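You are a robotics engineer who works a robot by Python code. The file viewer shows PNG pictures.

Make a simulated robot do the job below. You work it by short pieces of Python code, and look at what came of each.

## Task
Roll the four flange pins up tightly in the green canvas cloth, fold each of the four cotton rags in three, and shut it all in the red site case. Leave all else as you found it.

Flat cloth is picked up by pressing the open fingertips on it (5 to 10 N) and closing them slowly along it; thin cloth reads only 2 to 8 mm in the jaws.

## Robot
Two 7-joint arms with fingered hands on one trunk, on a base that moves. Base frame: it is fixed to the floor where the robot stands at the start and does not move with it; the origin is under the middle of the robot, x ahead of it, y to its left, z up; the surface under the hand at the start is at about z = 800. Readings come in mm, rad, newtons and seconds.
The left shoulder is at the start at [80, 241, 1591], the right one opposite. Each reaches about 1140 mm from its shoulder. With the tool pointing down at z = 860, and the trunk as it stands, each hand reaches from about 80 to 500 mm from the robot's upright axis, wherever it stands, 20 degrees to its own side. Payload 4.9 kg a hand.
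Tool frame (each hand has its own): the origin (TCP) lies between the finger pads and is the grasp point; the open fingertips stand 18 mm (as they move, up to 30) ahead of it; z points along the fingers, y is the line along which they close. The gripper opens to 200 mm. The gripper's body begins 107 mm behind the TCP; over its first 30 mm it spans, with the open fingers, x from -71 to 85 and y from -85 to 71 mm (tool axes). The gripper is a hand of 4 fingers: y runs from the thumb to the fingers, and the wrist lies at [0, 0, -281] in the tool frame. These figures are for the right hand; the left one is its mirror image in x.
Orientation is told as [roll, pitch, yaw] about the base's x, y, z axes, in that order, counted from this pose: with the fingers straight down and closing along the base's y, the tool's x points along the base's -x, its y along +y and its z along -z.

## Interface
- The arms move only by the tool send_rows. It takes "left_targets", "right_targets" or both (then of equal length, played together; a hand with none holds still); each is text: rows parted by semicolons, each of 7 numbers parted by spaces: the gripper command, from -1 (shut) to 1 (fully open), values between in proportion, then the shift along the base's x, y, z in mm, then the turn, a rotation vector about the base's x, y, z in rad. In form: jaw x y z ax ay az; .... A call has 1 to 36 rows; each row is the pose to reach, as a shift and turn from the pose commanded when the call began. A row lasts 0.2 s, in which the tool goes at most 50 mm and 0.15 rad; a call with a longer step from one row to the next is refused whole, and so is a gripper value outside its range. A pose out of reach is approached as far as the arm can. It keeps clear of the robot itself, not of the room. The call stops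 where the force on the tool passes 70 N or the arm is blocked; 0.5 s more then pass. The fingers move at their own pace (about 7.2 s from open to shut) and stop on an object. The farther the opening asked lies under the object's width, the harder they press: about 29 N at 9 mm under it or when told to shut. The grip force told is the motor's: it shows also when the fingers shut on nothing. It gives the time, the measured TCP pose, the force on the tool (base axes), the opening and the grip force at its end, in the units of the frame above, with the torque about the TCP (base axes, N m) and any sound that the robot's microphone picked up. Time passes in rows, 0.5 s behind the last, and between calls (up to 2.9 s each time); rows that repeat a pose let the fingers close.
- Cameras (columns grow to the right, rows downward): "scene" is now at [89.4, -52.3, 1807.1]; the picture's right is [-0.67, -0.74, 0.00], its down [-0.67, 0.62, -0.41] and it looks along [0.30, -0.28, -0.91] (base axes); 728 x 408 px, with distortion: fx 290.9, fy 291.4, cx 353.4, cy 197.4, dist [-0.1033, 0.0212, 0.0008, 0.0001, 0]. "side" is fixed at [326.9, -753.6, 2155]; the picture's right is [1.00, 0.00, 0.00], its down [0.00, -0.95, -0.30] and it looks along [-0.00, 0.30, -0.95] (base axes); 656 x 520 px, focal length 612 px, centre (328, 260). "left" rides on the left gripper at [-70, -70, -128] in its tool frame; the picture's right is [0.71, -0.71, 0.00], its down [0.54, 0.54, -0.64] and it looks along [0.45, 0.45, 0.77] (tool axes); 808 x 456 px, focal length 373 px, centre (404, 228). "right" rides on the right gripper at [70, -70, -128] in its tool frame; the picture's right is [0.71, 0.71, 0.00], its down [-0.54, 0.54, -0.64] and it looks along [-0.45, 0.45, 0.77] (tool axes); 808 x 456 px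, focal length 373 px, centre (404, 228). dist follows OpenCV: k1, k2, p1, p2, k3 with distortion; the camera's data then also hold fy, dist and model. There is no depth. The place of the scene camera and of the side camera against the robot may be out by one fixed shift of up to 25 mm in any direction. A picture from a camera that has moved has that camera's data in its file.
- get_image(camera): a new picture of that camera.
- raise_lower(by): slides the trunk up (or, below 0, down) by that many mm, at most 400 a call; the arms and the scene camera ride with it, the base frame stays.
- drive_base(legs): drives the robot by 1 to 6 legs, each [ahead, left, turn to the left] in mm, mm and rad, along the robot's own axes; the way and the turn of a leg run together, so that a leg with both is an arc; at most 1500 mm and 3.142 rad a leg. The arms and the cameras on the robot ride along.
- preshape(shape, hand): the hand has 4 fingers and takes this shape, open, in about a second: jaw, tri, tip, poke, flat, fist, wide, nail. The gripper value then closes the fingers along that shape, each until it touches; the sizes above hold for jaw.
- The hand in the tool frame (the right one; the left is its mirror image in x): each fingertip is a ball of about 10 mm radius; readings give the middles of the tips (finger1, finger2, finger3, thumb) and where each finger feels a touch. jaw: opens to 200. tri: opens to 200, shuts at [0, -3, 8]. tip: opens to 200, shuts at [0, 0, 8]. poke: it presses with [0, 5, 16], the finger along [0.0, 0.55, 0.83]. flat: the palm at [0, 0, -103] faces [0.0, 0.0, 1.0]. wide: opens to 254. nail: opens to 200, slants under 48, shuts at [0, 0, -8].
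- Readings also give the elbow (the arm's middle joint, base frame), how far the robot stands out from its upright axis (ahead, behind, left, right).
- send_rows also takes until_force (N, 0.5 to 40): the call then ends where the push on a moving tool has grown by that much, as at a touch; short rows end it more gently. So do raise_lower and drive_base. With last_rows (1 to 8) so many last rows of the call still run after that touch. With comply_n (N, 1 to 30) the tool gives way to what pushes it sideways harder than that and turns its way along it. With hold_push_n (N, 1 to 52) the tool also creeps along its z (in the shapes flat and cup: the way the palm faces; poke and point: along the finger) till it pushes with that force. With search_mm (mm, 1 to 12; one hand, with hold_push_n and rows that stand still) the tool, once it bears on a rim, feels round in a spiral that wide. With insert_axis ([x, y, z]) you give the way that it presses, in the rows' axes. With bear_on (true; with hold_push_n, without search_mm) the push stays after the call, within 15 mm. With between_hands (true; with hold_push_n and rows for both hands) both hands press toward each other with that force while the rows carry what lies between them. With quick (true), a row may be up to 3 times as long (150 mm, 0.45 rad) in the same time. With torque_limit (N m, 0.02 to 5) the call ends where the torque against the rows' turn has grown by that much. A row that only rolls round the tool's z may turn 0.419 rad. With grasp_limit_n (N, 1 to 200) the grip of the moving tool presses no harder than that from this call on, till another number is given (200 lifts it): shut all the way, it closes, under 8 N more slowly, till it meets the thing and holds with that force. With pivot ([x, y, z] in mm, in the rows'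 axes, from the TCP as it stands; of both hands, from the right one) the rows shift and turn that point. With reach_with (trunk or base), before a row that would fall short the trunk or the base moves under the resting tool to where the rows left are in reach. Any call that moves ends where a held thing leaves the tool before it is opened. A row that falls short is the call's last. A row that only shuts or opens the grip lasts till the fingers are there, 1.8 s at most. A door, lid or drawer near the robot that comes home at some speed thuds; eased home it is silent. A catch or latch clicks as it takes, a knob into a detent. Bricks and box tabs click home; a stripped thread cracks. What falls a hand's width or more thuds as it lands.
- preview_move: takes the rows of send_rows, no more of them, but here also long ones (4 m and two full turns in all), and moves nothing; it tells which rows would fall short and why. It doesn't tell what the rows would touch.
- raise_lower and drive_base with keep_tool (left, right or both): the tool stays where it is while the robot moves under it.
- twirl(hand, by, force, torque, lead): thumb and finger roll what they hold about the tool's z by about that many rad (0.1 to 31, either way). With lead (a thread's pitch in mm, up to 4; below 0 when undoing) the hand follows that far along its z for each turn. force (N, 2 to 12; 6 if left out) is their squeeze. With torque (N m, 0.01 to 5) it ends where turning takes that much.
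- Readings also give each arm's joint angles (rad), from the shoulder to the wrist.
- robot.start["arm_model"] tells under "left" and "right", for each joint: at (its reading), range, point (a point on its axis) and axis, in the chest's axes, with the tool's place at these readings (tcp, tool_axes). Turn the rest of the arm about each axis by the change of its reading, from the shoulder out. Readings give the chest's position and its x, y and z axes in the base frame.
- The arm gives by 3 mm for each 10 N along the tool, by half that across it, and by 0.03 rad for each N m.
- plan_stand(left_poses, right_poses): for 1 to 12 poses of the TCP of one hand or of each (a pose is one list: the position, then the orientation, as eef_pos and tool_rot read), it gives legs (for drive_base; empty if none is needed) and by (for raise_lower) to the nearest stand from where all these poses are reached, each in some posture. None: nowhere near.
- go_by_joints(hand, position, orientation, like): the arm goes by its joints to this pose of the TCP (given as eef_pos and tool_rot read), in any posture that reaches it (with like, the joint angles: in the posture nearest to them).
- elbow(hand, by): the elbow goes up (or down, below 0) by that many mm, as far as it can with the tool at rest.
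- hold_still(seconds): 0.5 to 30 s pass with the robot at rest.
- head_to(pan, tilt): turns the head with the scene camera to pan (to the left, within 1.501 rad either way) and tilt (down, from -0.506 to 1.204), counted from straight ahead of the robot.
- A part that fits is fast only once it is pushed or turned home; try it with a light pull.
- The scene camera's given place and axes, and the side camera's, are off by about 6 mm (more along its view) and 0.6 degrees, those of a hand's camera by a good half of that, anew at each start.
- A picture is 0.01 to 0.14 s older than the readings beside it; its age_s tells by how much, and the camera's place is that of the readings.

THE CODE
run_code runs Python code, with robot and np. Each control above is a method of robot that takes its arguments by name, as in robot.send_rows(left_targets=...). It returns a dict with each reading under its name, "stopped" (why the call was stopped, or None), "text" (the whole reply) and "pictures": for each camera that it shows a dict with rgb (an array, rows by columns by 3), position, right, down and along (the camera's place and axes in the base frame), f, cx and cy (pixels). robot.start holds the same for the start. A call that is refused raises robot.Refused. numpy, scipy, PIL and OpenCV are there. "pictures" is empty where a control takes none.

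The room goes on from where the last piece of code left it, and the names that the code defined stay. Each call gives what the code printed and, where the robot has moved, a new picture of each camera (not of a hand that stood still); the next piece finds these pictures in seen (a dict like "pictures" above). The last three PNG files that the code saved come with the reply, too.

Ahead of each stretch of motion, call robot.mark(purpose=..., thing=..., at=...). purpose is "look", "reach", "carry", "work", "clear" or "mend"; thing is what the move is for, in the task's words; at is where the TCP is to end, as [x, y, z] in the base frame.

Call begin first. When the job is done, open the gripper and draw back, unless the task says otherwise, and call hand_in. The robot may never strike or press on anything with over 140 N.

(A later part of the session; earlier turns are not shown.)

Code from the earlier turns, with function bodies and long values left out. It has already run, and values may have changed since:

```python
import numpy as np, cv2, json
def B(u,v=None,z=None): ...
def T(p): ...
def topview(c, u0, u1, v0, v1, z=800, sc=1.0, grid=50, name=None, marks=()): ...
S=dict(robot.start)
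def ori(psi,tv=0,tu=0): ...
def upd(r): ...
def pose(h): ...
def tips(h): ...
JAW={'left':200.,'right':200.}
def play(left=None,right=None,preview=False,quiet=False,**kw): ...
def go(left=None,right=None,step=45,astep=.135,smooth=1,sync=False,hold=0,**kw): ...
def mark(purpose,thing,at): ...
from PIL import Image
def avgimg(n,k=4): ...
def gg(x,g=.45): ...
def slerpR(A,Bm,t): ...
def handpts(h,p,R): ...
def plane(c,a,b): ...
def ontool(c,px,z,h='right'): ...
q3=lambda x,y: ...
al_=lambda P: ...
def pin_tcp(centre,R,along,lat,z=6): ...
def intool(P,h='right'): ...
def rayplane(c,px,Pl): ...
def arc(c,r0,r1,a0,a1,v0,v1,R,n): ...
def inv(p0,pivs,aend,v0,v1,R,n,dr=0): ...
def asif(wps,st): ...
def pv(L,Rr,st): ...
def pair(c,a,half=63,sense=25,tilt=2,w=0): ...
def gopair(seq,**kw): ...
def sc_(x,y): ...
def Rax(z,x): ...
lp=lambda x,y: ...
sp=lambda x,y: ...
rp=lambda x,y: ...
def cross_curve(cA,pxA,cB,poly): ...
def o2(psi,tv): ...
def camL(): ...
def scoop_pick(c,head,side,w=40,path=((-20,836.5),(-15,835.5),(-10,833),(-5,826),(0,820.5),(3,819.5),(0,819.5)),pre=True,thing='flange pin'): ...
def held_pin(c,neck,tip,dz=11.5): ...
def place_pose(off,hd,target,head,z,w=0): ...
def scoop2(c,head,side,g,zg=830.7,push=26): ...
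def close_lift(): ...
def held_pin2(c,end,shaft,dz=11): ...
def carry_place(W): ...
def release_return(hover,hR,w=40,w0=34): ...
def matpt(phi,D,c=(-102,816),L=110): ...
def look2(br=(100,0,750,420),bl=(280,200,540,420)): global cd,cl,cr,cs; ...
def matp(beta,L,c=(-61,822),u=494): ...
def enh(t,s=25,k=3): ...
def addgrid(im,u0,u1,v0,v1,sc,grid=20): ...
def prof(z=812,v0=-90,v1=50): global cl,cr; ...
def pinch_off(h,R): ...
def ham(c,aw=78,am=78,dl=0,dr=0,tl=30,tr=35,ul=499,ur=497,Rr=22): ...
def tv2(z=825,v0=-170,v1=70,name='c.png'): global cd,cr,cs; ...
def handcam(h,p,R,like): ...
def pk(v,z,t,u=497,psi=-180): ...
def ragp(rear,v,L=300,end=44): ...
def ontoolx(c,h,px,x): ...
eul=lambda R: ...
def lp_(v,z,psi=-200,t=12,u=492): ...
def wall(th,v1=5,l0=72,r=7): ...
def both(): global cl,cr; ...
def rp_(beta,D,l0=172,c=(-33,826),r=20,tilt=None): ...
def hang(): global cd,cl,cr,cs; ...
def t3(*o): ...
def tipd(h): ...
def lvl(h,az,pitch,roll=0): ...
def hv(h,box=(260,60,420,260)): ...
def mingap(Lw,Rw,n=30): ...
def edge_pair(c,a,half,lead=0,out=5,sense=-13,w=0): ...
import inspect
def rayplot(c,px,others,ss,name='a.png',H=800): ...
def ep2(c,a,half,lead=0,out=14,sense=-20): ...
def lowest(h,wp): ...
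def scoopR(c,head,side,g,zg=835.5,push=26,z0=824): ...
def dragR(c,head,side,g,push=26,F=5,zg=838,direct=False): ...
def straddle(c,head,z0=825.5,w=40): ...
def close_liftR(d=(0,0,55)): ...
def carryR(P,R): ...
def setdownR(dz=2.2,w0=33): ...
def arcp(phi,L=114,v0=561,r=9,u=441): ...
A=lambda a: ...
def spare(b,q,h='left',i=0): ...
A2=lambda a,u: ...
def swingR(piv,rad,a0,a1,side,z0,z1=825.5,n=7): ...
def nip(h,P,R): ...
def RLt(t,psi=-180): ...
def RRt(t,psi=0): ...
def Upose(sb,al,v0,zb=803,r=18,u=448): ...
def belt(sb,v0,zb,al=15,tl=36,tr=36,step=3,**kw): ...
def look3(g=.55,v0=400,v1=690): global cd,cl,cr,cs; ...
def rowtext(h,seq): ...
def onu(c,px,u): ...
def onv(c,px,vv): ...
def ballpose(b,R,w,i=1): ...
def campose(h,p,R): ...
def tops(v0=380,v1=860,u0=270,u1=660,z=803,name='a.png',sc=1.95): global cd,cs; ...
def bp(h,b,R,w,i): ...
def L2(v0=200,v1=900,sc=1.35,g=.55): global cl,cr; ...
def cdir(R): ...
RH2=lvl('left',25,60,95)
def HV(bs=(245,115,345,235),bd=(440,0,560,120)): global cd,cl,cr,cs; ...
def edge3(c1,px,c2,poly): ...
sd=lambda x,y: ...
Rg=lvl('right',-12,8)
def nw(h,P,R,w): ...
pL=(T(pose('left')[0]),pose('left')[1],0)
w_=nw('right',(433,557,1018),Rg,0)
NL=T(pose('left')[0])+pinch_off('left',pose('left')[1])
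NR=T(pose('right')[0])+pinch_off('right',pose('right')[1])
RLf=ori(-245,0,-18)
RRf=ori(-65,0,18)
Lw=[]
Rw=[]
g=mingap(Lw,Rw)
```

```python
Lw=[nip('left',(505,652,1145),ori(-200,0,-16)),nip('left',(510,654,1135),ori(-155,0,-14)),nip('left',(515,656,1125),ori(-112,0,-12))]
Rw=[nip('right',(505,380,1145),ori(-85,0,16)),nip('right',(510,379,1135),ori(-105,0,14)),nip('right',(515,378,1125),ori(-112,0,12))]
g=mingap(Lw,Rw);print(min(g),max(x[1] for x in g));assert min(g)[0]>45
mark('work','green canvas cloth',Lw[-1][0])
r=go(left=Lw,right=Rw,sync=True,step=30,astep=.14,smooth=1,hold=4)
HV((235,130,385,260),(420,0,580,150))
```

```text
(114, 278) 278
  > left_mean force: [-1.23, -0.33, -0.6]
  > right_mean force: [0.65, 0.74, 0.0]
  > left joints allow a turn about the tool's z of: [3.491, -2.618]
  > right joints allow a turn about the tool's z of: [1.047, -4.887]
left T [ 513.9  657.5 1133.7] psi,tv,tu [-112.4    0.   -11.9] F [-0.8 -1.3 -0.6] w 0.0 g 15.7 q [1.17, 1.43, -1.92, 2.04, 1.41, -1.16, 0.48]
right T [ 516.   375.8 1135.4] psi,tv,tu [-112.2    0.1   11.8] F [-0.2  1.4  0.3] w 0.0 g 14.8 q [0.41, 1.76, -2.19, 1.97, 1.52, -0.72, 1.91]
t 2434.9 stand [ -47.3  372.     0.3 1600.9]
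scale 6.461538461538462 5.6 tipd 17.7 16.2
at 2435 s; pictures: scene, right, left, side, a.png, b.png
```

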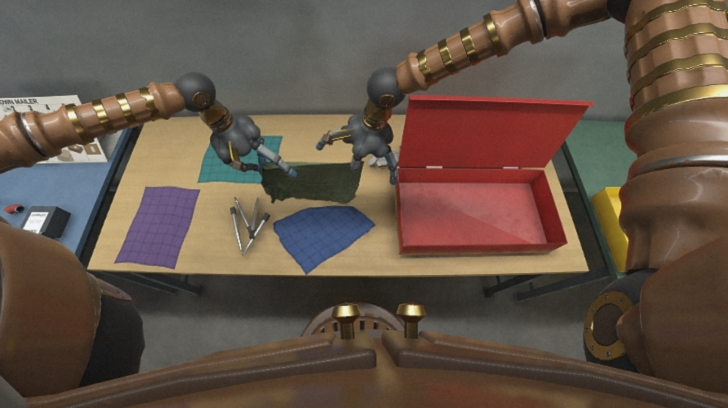

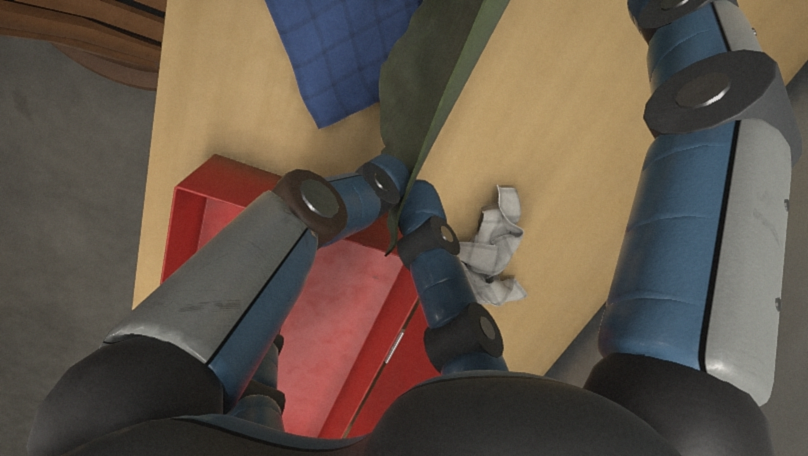

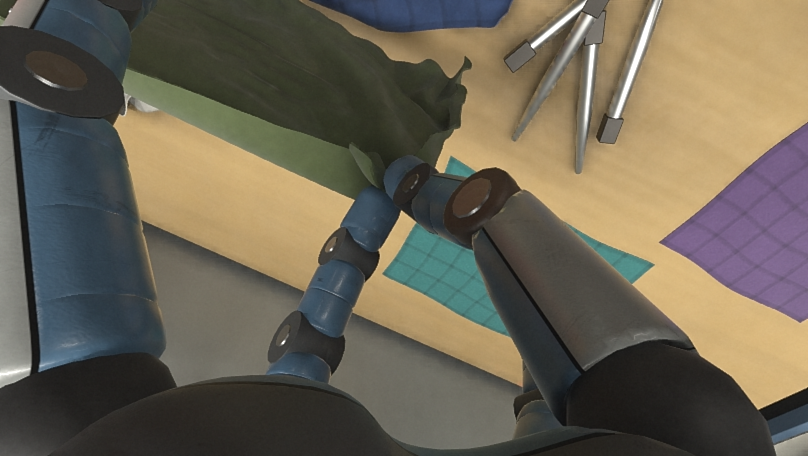

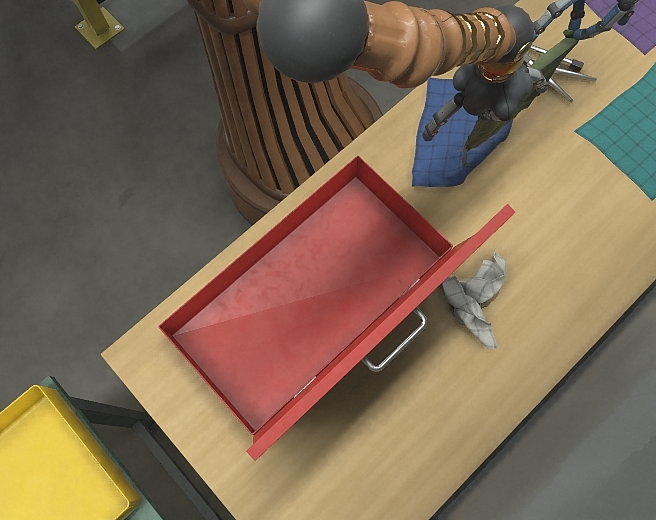

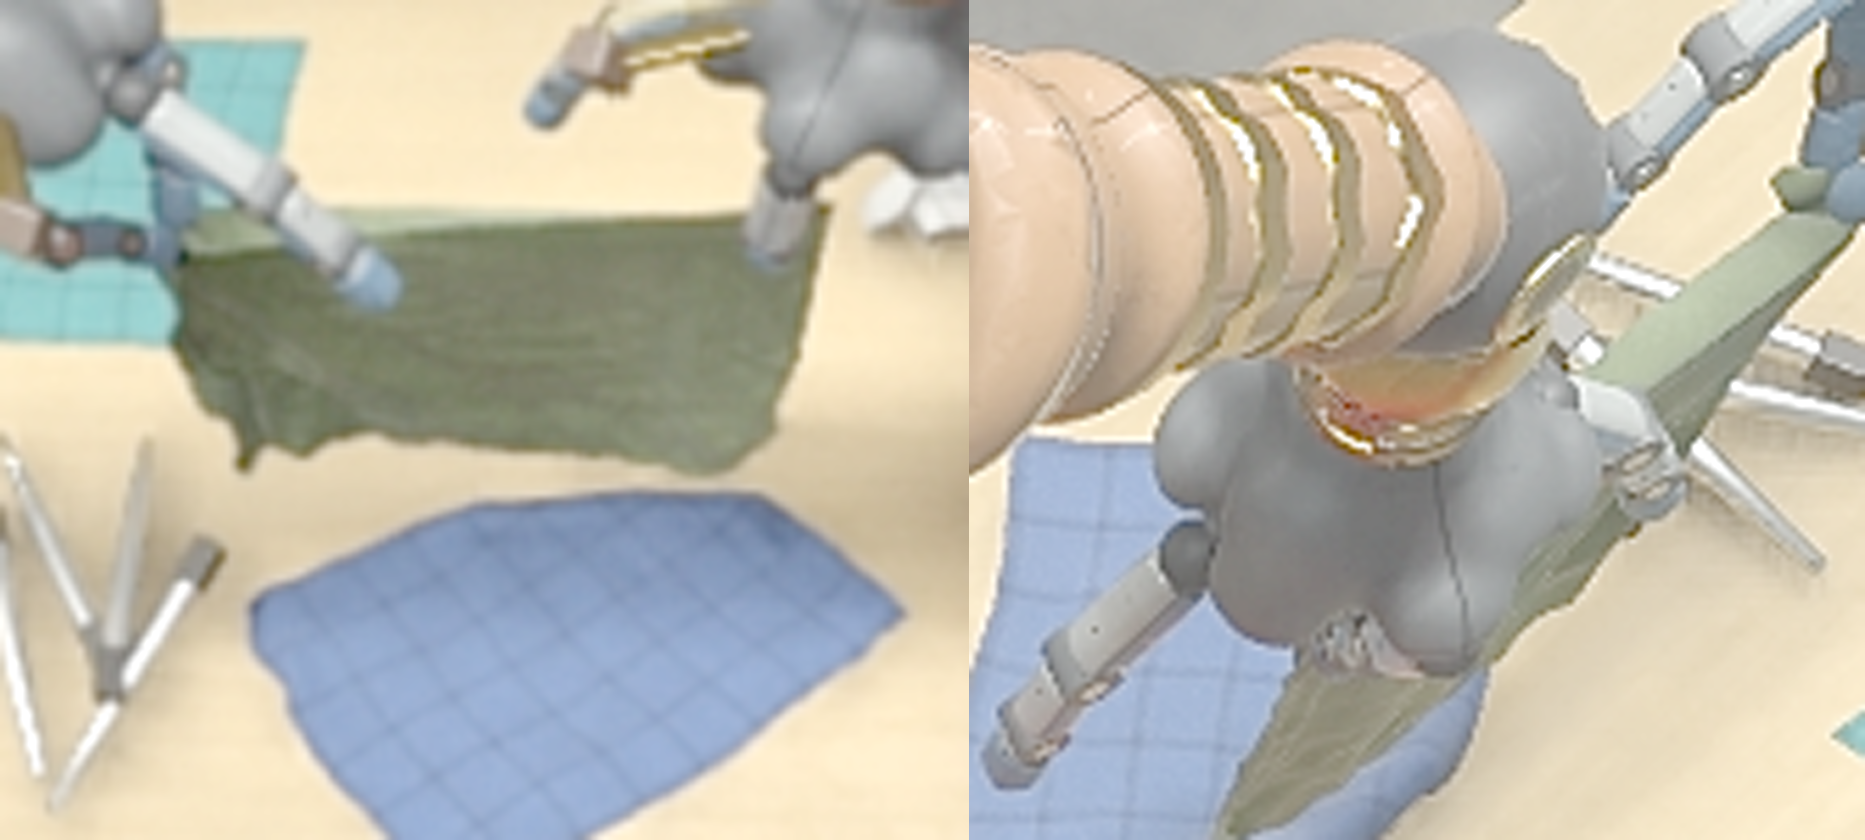

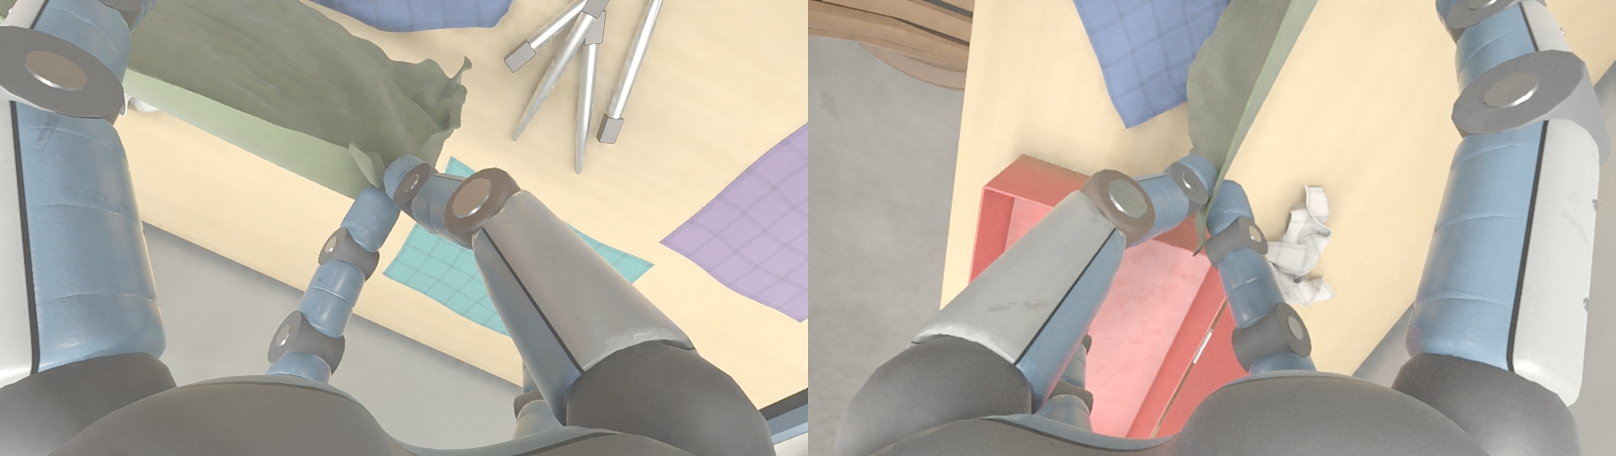

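```python
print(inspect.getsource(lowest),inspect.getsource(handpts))
vc=494
seq=[edge_pair((560,vc+8,1085),0,139,lead=0,out=9,sense=-22),edge_pair((592,vc,1048),0,139,lead=2,out=7,sense=-22),edge_pair((568,vc,1008),0,139,lead=5,out=5,sense=-22),edge_pair((500,vc,950),0,139,lead=8,out=3,sense=-22),edge_pair((425,vc,888),0,139,lead=10,out=1,sense=-22),edge_pair((375,vc,845),0,139,lead=10,out=0,sense=-22),edge_pair((350,vc,829),0,139,lead=10,out=0,sense=-22)]
print(min(mingap([s[0] for s in seq],[s[1] for s in seq])))
gopair(seq,preview=True)
```

```text
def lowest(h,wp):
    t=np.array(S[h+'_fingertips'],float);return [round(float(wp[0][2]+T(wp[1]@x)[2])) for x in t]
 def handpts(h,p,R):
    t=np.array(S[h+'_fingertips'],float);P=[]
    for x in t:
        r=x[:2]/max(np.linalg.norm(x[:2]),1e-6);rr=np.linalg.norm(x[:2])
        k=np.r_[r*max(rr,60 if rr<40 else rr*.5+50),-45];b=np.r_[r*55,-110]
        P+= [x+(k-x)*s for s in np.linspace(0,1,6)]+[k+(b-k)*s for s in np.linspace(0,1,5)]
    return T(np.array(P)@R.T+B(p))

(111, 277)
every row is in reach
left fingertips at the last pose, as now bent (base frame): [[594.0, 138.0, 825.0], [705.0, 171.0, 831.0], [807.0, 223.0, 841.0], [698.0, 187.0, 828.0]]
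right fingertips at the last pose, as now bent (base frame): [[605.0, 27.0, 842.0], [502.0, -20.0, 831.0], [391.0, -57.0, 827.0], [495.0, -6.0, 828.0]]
at 2435 s; pictures: scene, side
```

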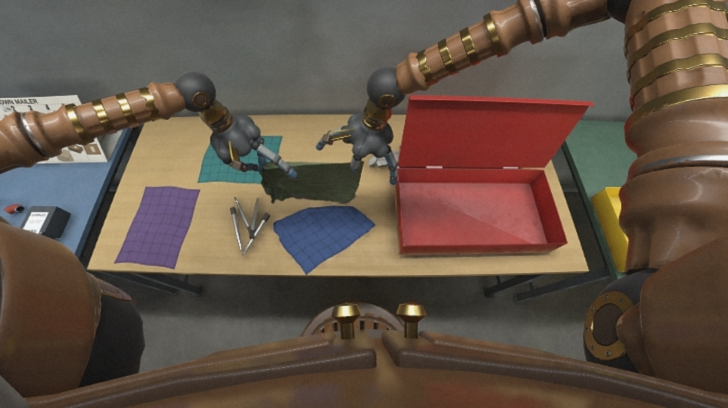

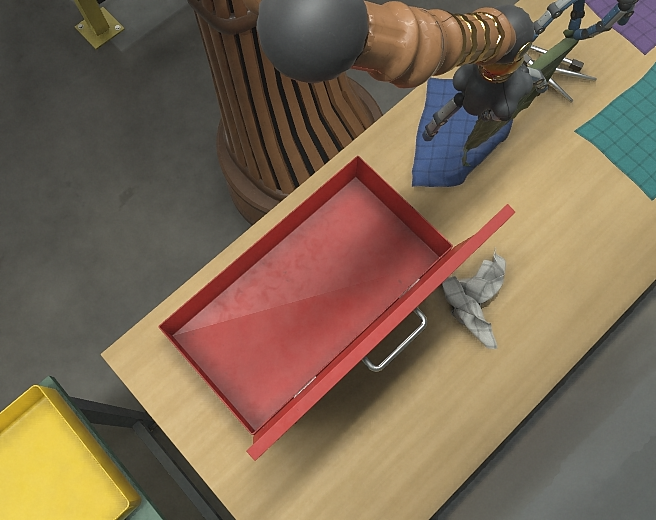

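```python
vc=497
seq=[edge_pair((560,vc+8,1085),0,139,lead=0,out=9,sense=-24),edge_pair((592,vc,1048),0,139,lead=2,out=7,sense=-26),edge_pair((568,vc,1008),0,139,lead=5,out=5,sense=-27),edge_pair((500,vc,950),0,139,lead=8,out=3,sense=-27),edge_pair((425,vc,888),0,139,lead=10,out=1,sense=-27),edge_pair((378,vc,848),0,139,lead=10,out=0,sense=-27),edge_pair((356,vc,832),0,139,lead=10,out=0,sense=-27)]
mark('carry','green canvas cloth',seq[-1][1][0])
r=gopair(seq,step=22,smooth=1,hold=2)
L2(250,760,1.8)
```

```text
> left_mean force: [-1.4, -1.46, -0.37]
  > right_mean force: [2.29, 1.9, -0.39]
  > left joints allow a turn about the tool's z of: [3.84, -2.793]
  > right joints allow a turn about the tool's z of: [1.571, -5.76]
left T [352.3 636.3 841.7] psi,tv,tu [-117.   -10.1   -0.2] F [ 0.2 -1.7  0.4] w 0.0 g 15.9 q [1.25, 1.04, -2.54, 1.95, 0.39, -1.02, 0.87]
right T [355.4 356.4 842.8] psi,tv,tu [-117.1   -9.8    0.1] F [-0.3  3.7 -0.3] w 0.0 g 15.3 q [0.4, 1.03, -2.39, 1.82, 0.55, -1.12, 2.44]
t 2440.0 stand [ -47.3  372.     0.3 1601.2]
[[364.1094935386586, 631.6366408943982, 833.3507848879807], [347.49547524311515, 639.3964984543261, 830.7702797581708]] [[363.3397612767753, 355.7524641805773, 833.1113467395763], [348.084057733963, 360.23271951993223, 829.9711522379562]] [ 0.2 -1.7  0.4] [-0.3  3.7 -0.3]
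at 2442 s; pictures: scene, right, left, side, a.png, b.png
```

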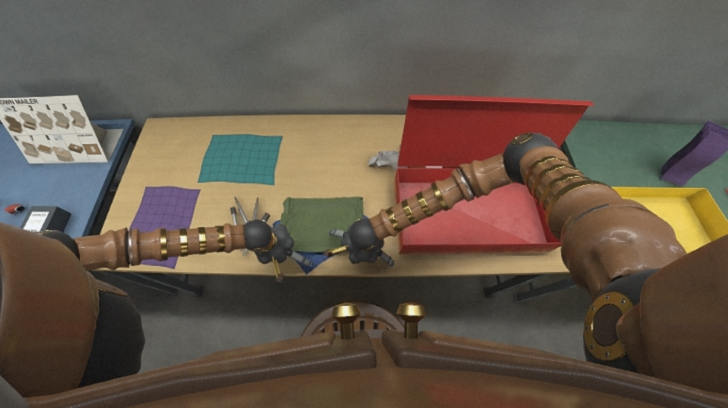

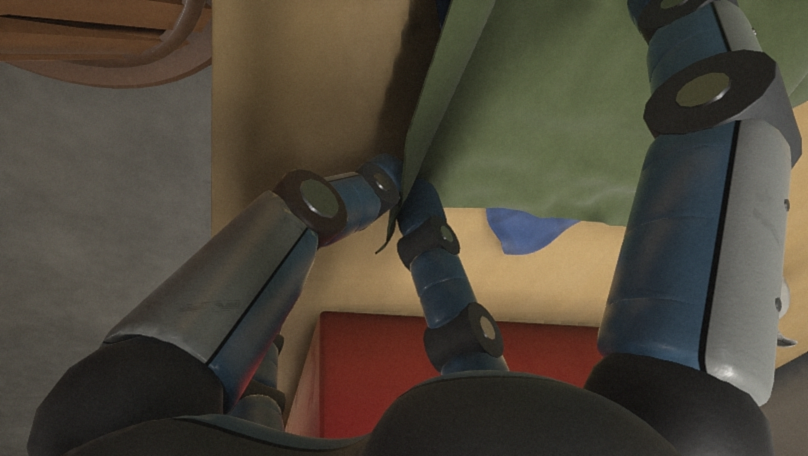

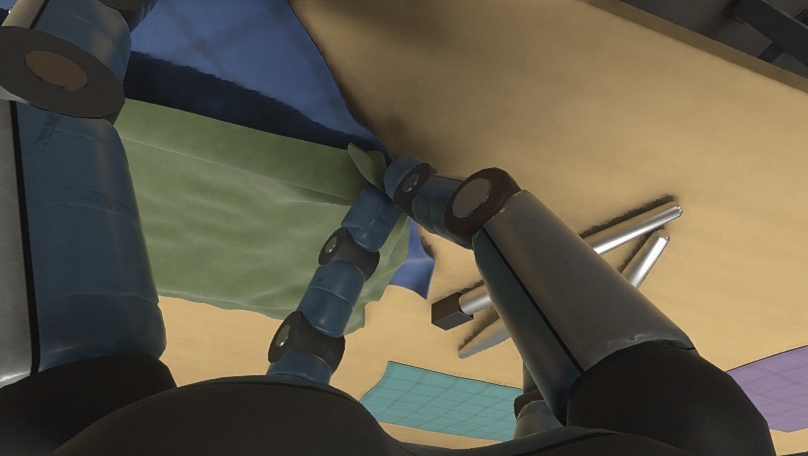

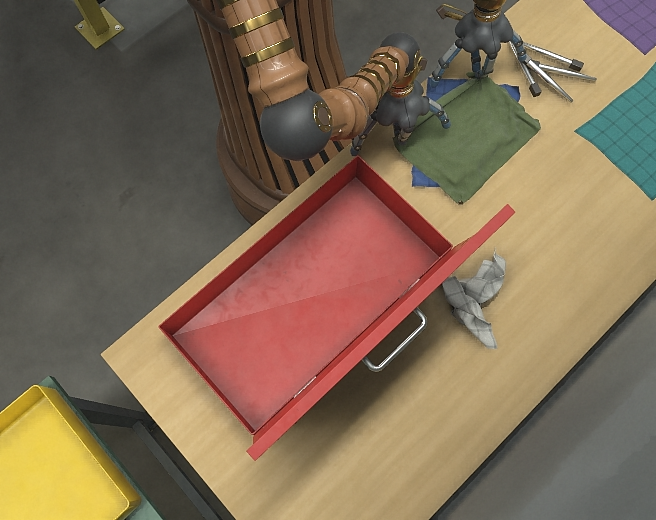

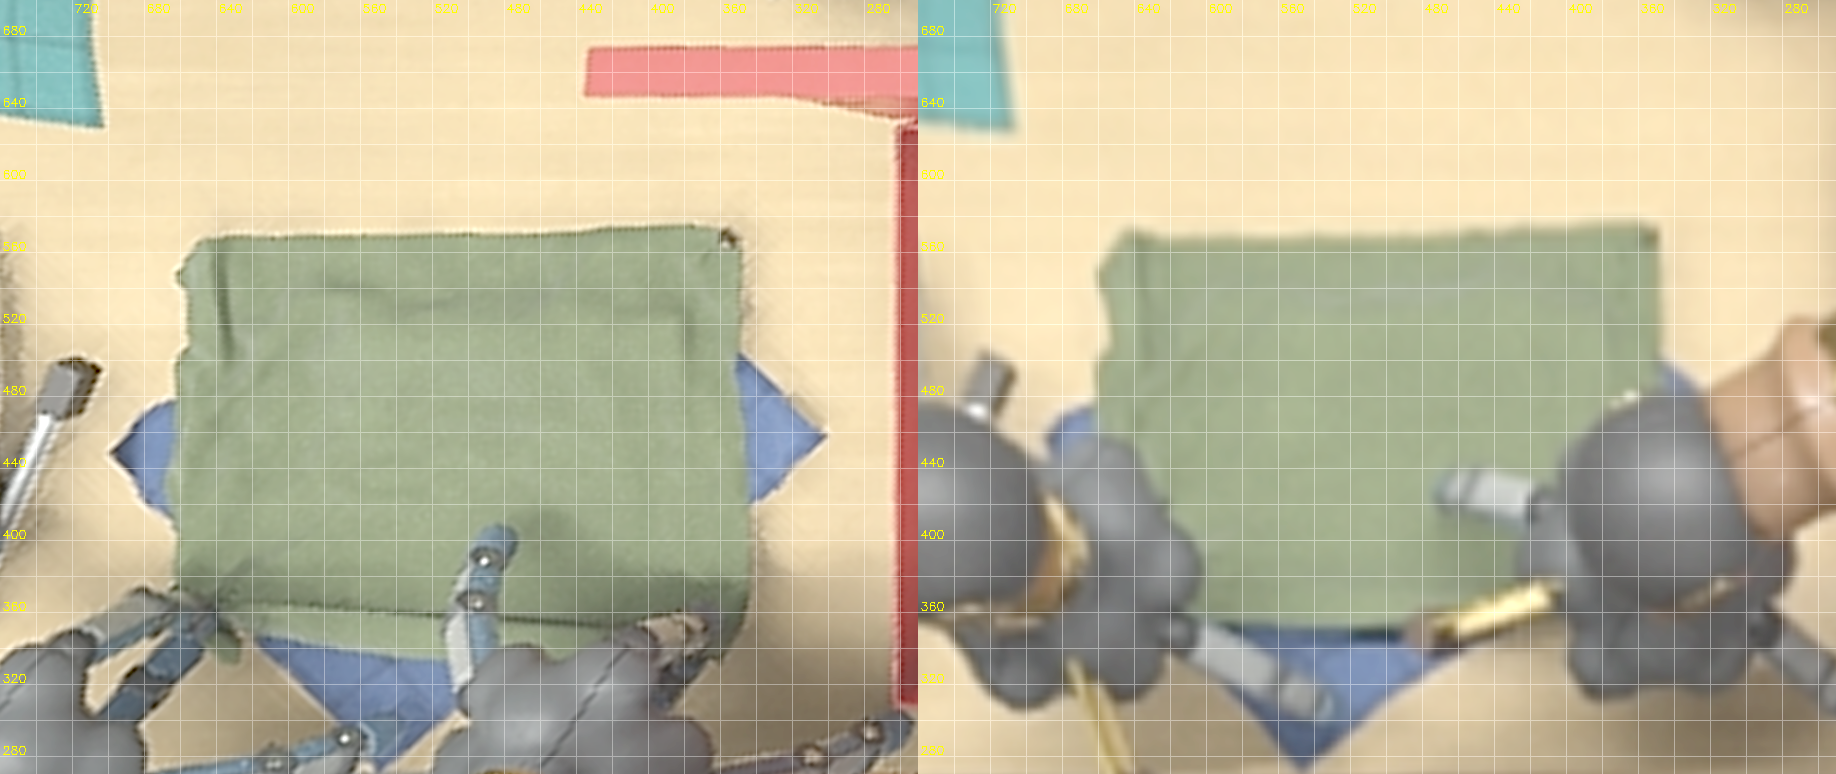

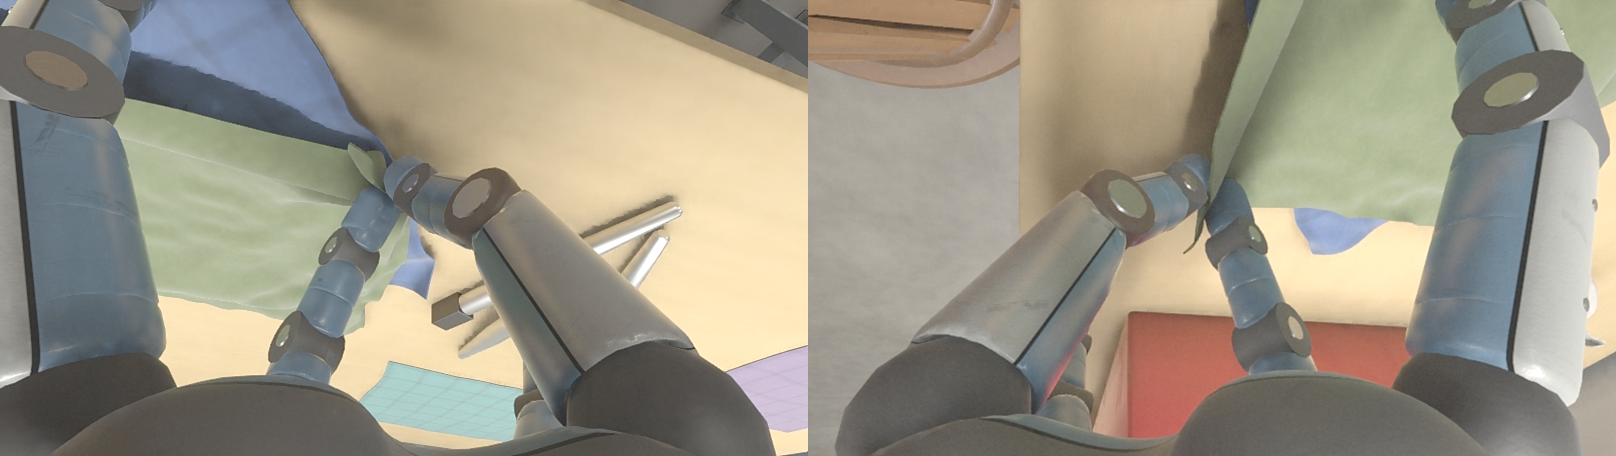

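```python
def ep(c,lead,w,half=139,sense=-27):
    d=np.array([0,half,0.]);c=np.array(c,float);R=ori(-90+sense,-lead,0)
    return nw('left',c+d,R,w),nw('right',c-d,R,w)
mark('clear','green canvas cloth',(290,358,860))
s0=ep((347,vc,823),6,0);s1=ep((346,vc,822),5,12)
play(left=[s0[0],s0[0],s1[0],s1[0],s1[0],s1[0]],right=[s0[1],s0[1],s1[1],s1[1],s1[1],s1[1]],quiet=True)
print(T(S['left_force']),T(S['right_force']),tipd('left'),tipd('right'))
seq=[ep((330,vc,817.5),3,14,141),ep((292,vc,817),3,14,146),ep((285,vc,860),3,14,146)]
r=gopair(seq,step=12)
L2(250,760,1.8)
```

```text
[-1.5  0.  -0.7] [-0.1  0.4  1. ] 29.0 18.6
  > left joints allow a turn about the tool's z of: [3.665, -2.618]
  > right joints allow a turn about the tool's z of: [1.396, -5.76]
left T [284.4 642.9 868. ] psi,tv,tu [-116.9   -3.1    0.2] F [-1.   0.3 -0.8] w 13.4 g 0.0 q [1.51, 0.98, -2.56, 2.07, 0.45, -1.2, 0.64]
right T [285.  350.9 868. ] psi,tv,tu [-116.9   -3.3   -0. ] F [-0.4  0.1 -0.7] w 13.4 g 0.1 q [0.44, 1.03, -2.4, 1.95, 0.62, -1.18, 2.45]
t 2446.1 stand [ -47.3  372.     0.3 1600.8]
[[300.2214638448284, 635.0816408836612, 860.3251967046417], [268.96226174747915, 650.9817484558075, 858.8764512365722]] [[300.86420133523177, 343.16420740065087, 860.6922663545911], [269.9068800697333, 359.1481543605296, 858.6191769574599]] [-1.   0.3 -0.8] [-0.4  0.1 -0.7]
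at 2446 s; pictures: scene, right, left, side, a.png, b.png
```

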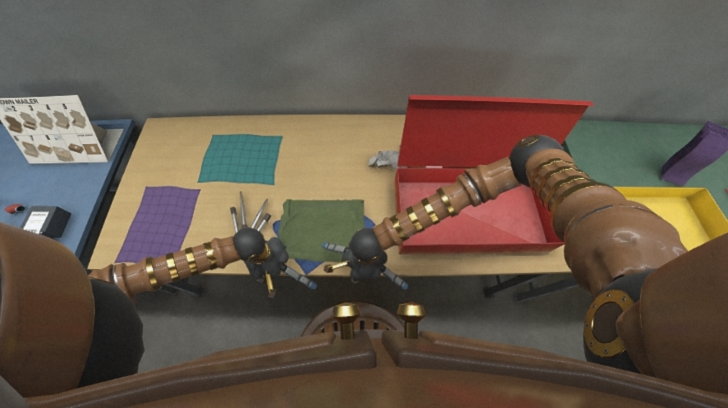

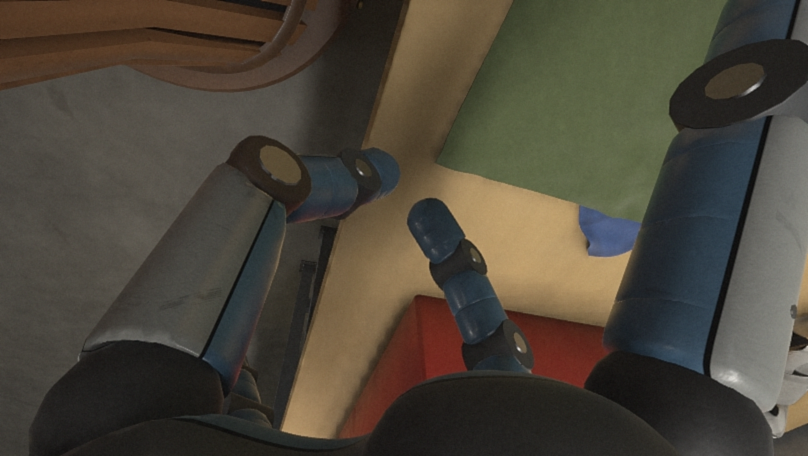

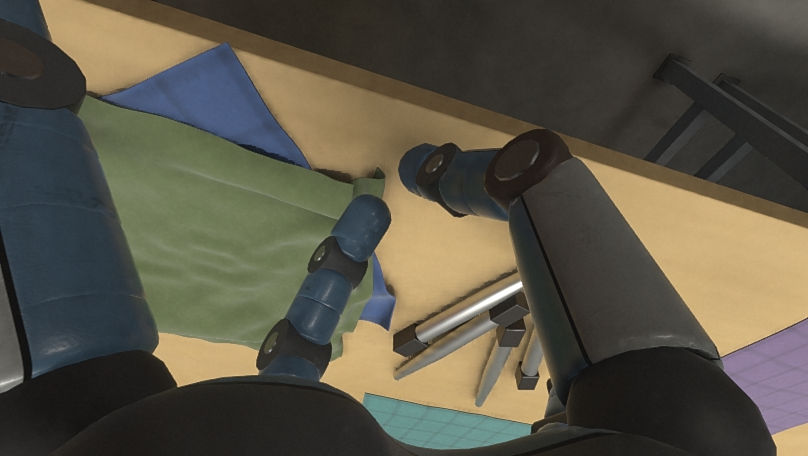

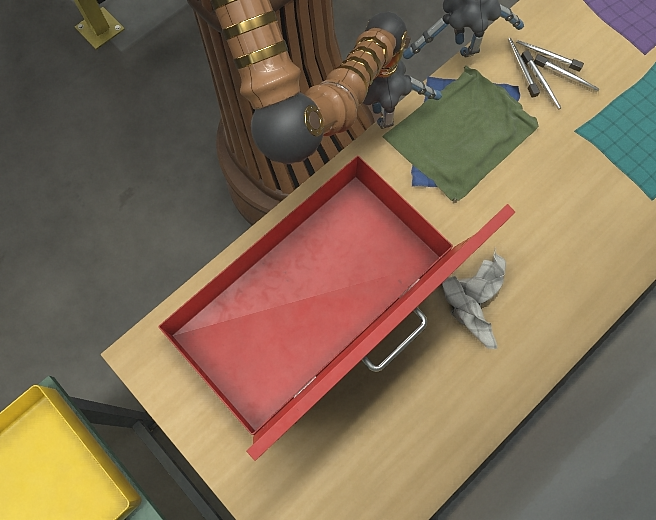

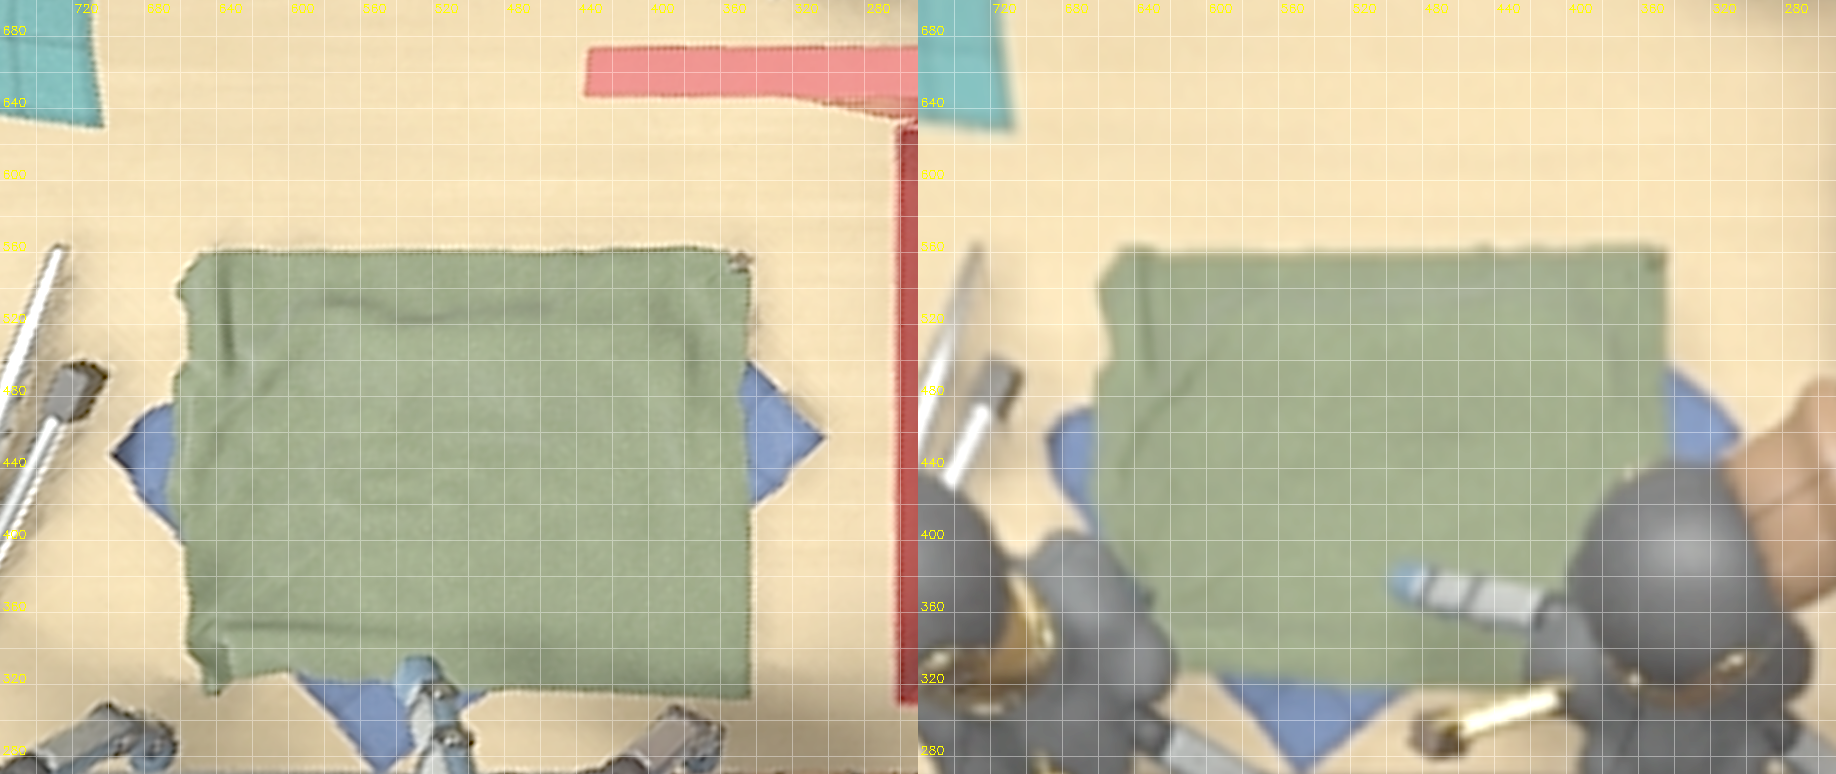

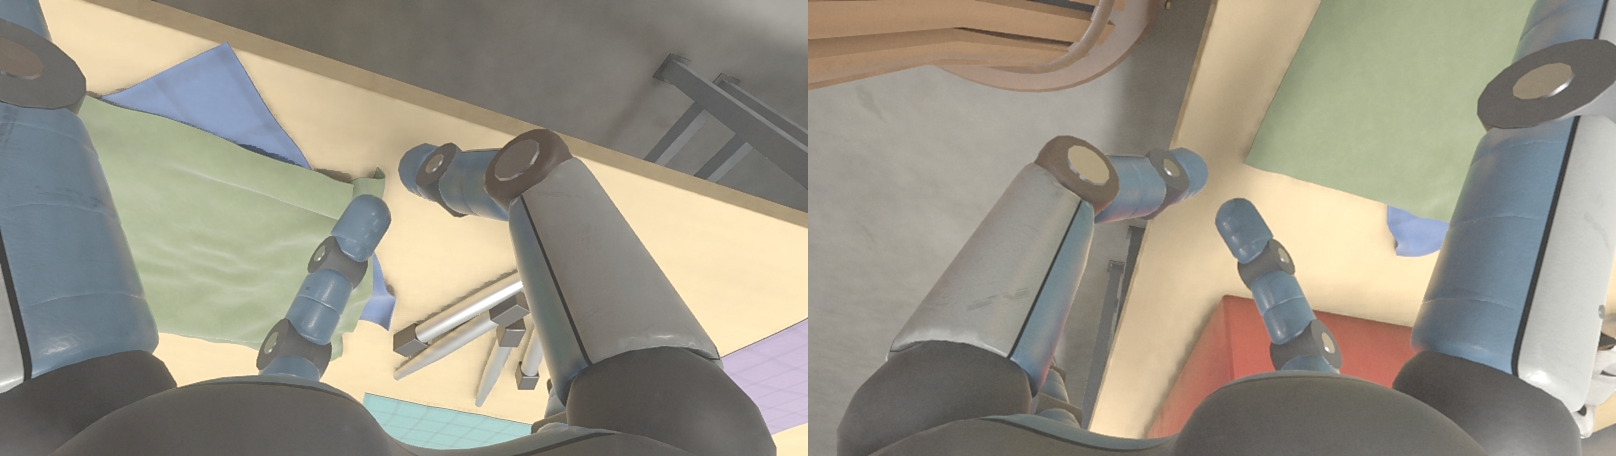

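```python
mark('reach','flange pin',(440,760,930))
go(left=[((330,690,915),ori(-128),14)],right=[((310,330,960),ori(-100,0,5),20),((380,215,1040),ori(-40,0,15),44)],step=40,quiet=True)
upd(robot.preshape(shape='jaw',hand='left'));JAW['left']=200
cs=avgimg('scene',4);cd=avgimg('side',6);cl=camL()
Image.fromarray(np.hstack([gg(topview(c_,310,590,660,900,z=810,sc=3.4,grid=10),.55) for c_ in (cd,cl)])).save('a.png')
```

```text
at 2450 s; pictures: scene, right, left, side, a.png
```

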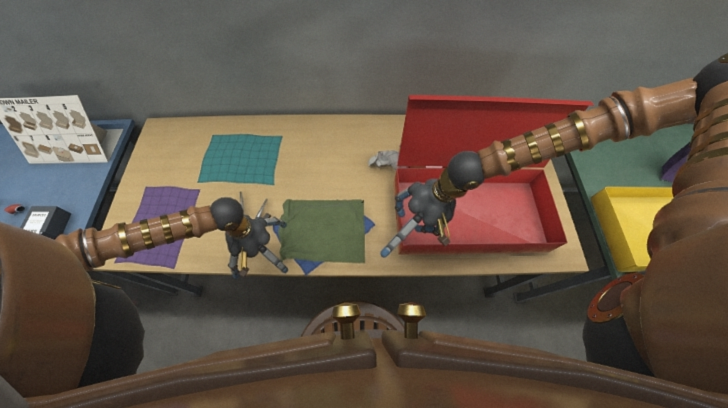

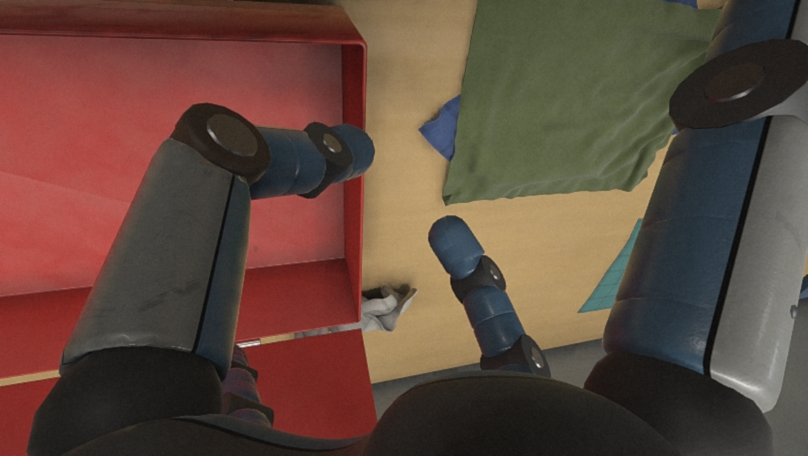

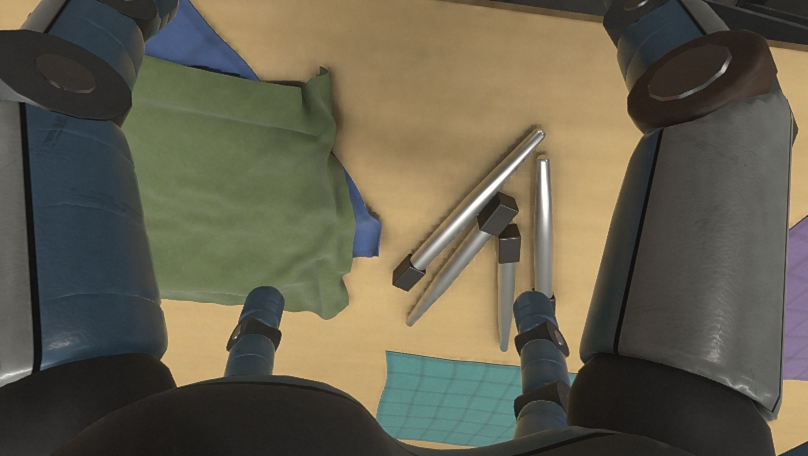

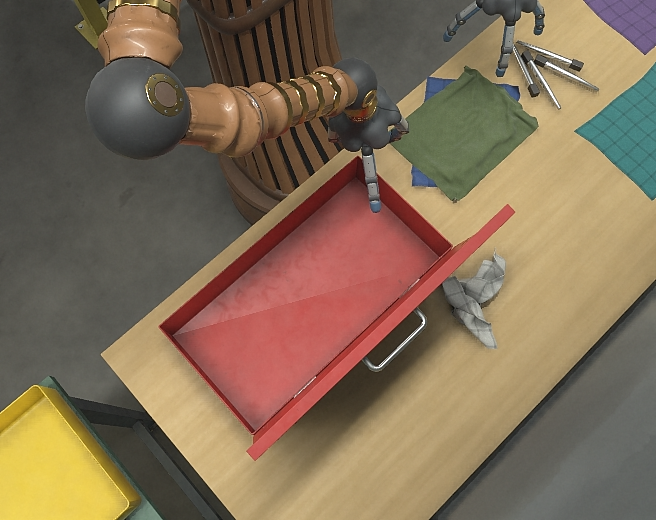

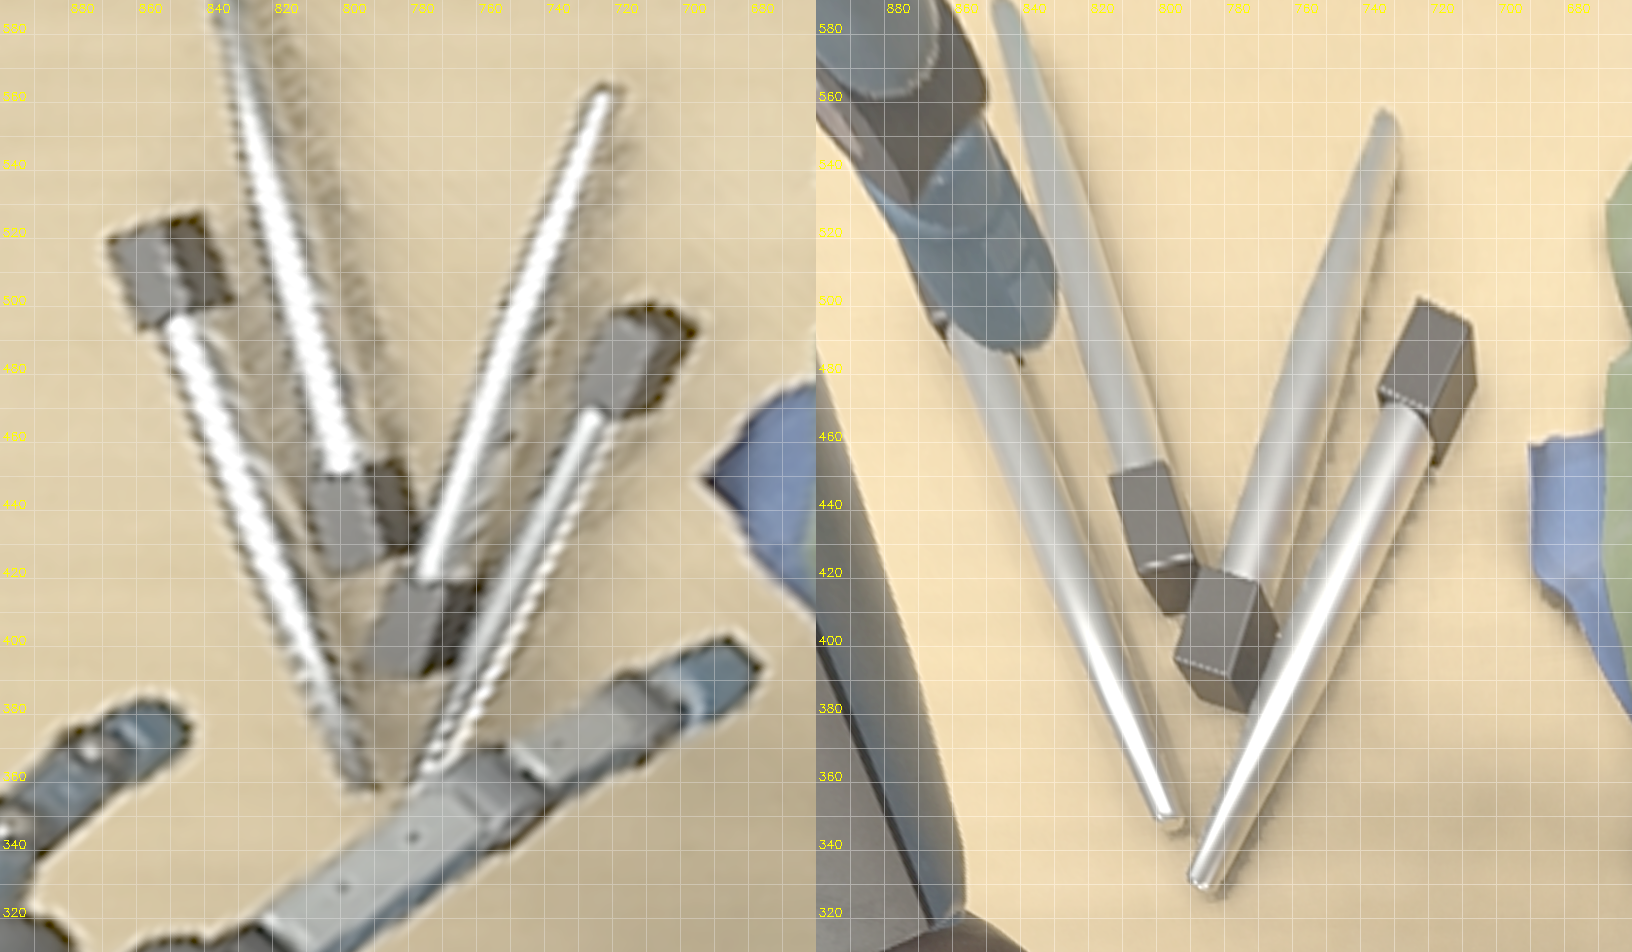

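```python
def tdir(R,a): return T(B(np.array([500.,0,900]))+R@np.array(a,float))-np.array([500.,0,900])
Ra=ori(-115);xa=tdir(Ra,[1,0,0]);print(xa)
hd=np.array([508,855.,0]);c=hd+30*xa
mark('reach','flange pin',c+[0,0,835])
go(left=[((430,810,905),ori(-120),100),(c+[0,0,870],Ra,40)],step=22,hold=14,quiet=True)
print(tips('left').round())
cl=camL();Image.fromarray(gg(topview(cl,400,590,780,930,z=817.5,sc=4.5,grid=10,marks=[tuple(x[:2]) for x in tips('left')]),.55)).save('a.png')
```

```text
[0.4 0.9 0. ]
[[507. 855. 862.]
 [548. 869. 861.]
 [534. 909. 862.]
 [494. 895. 861.]]
at 2456 s; pictures: scene, left, side, a.png
```

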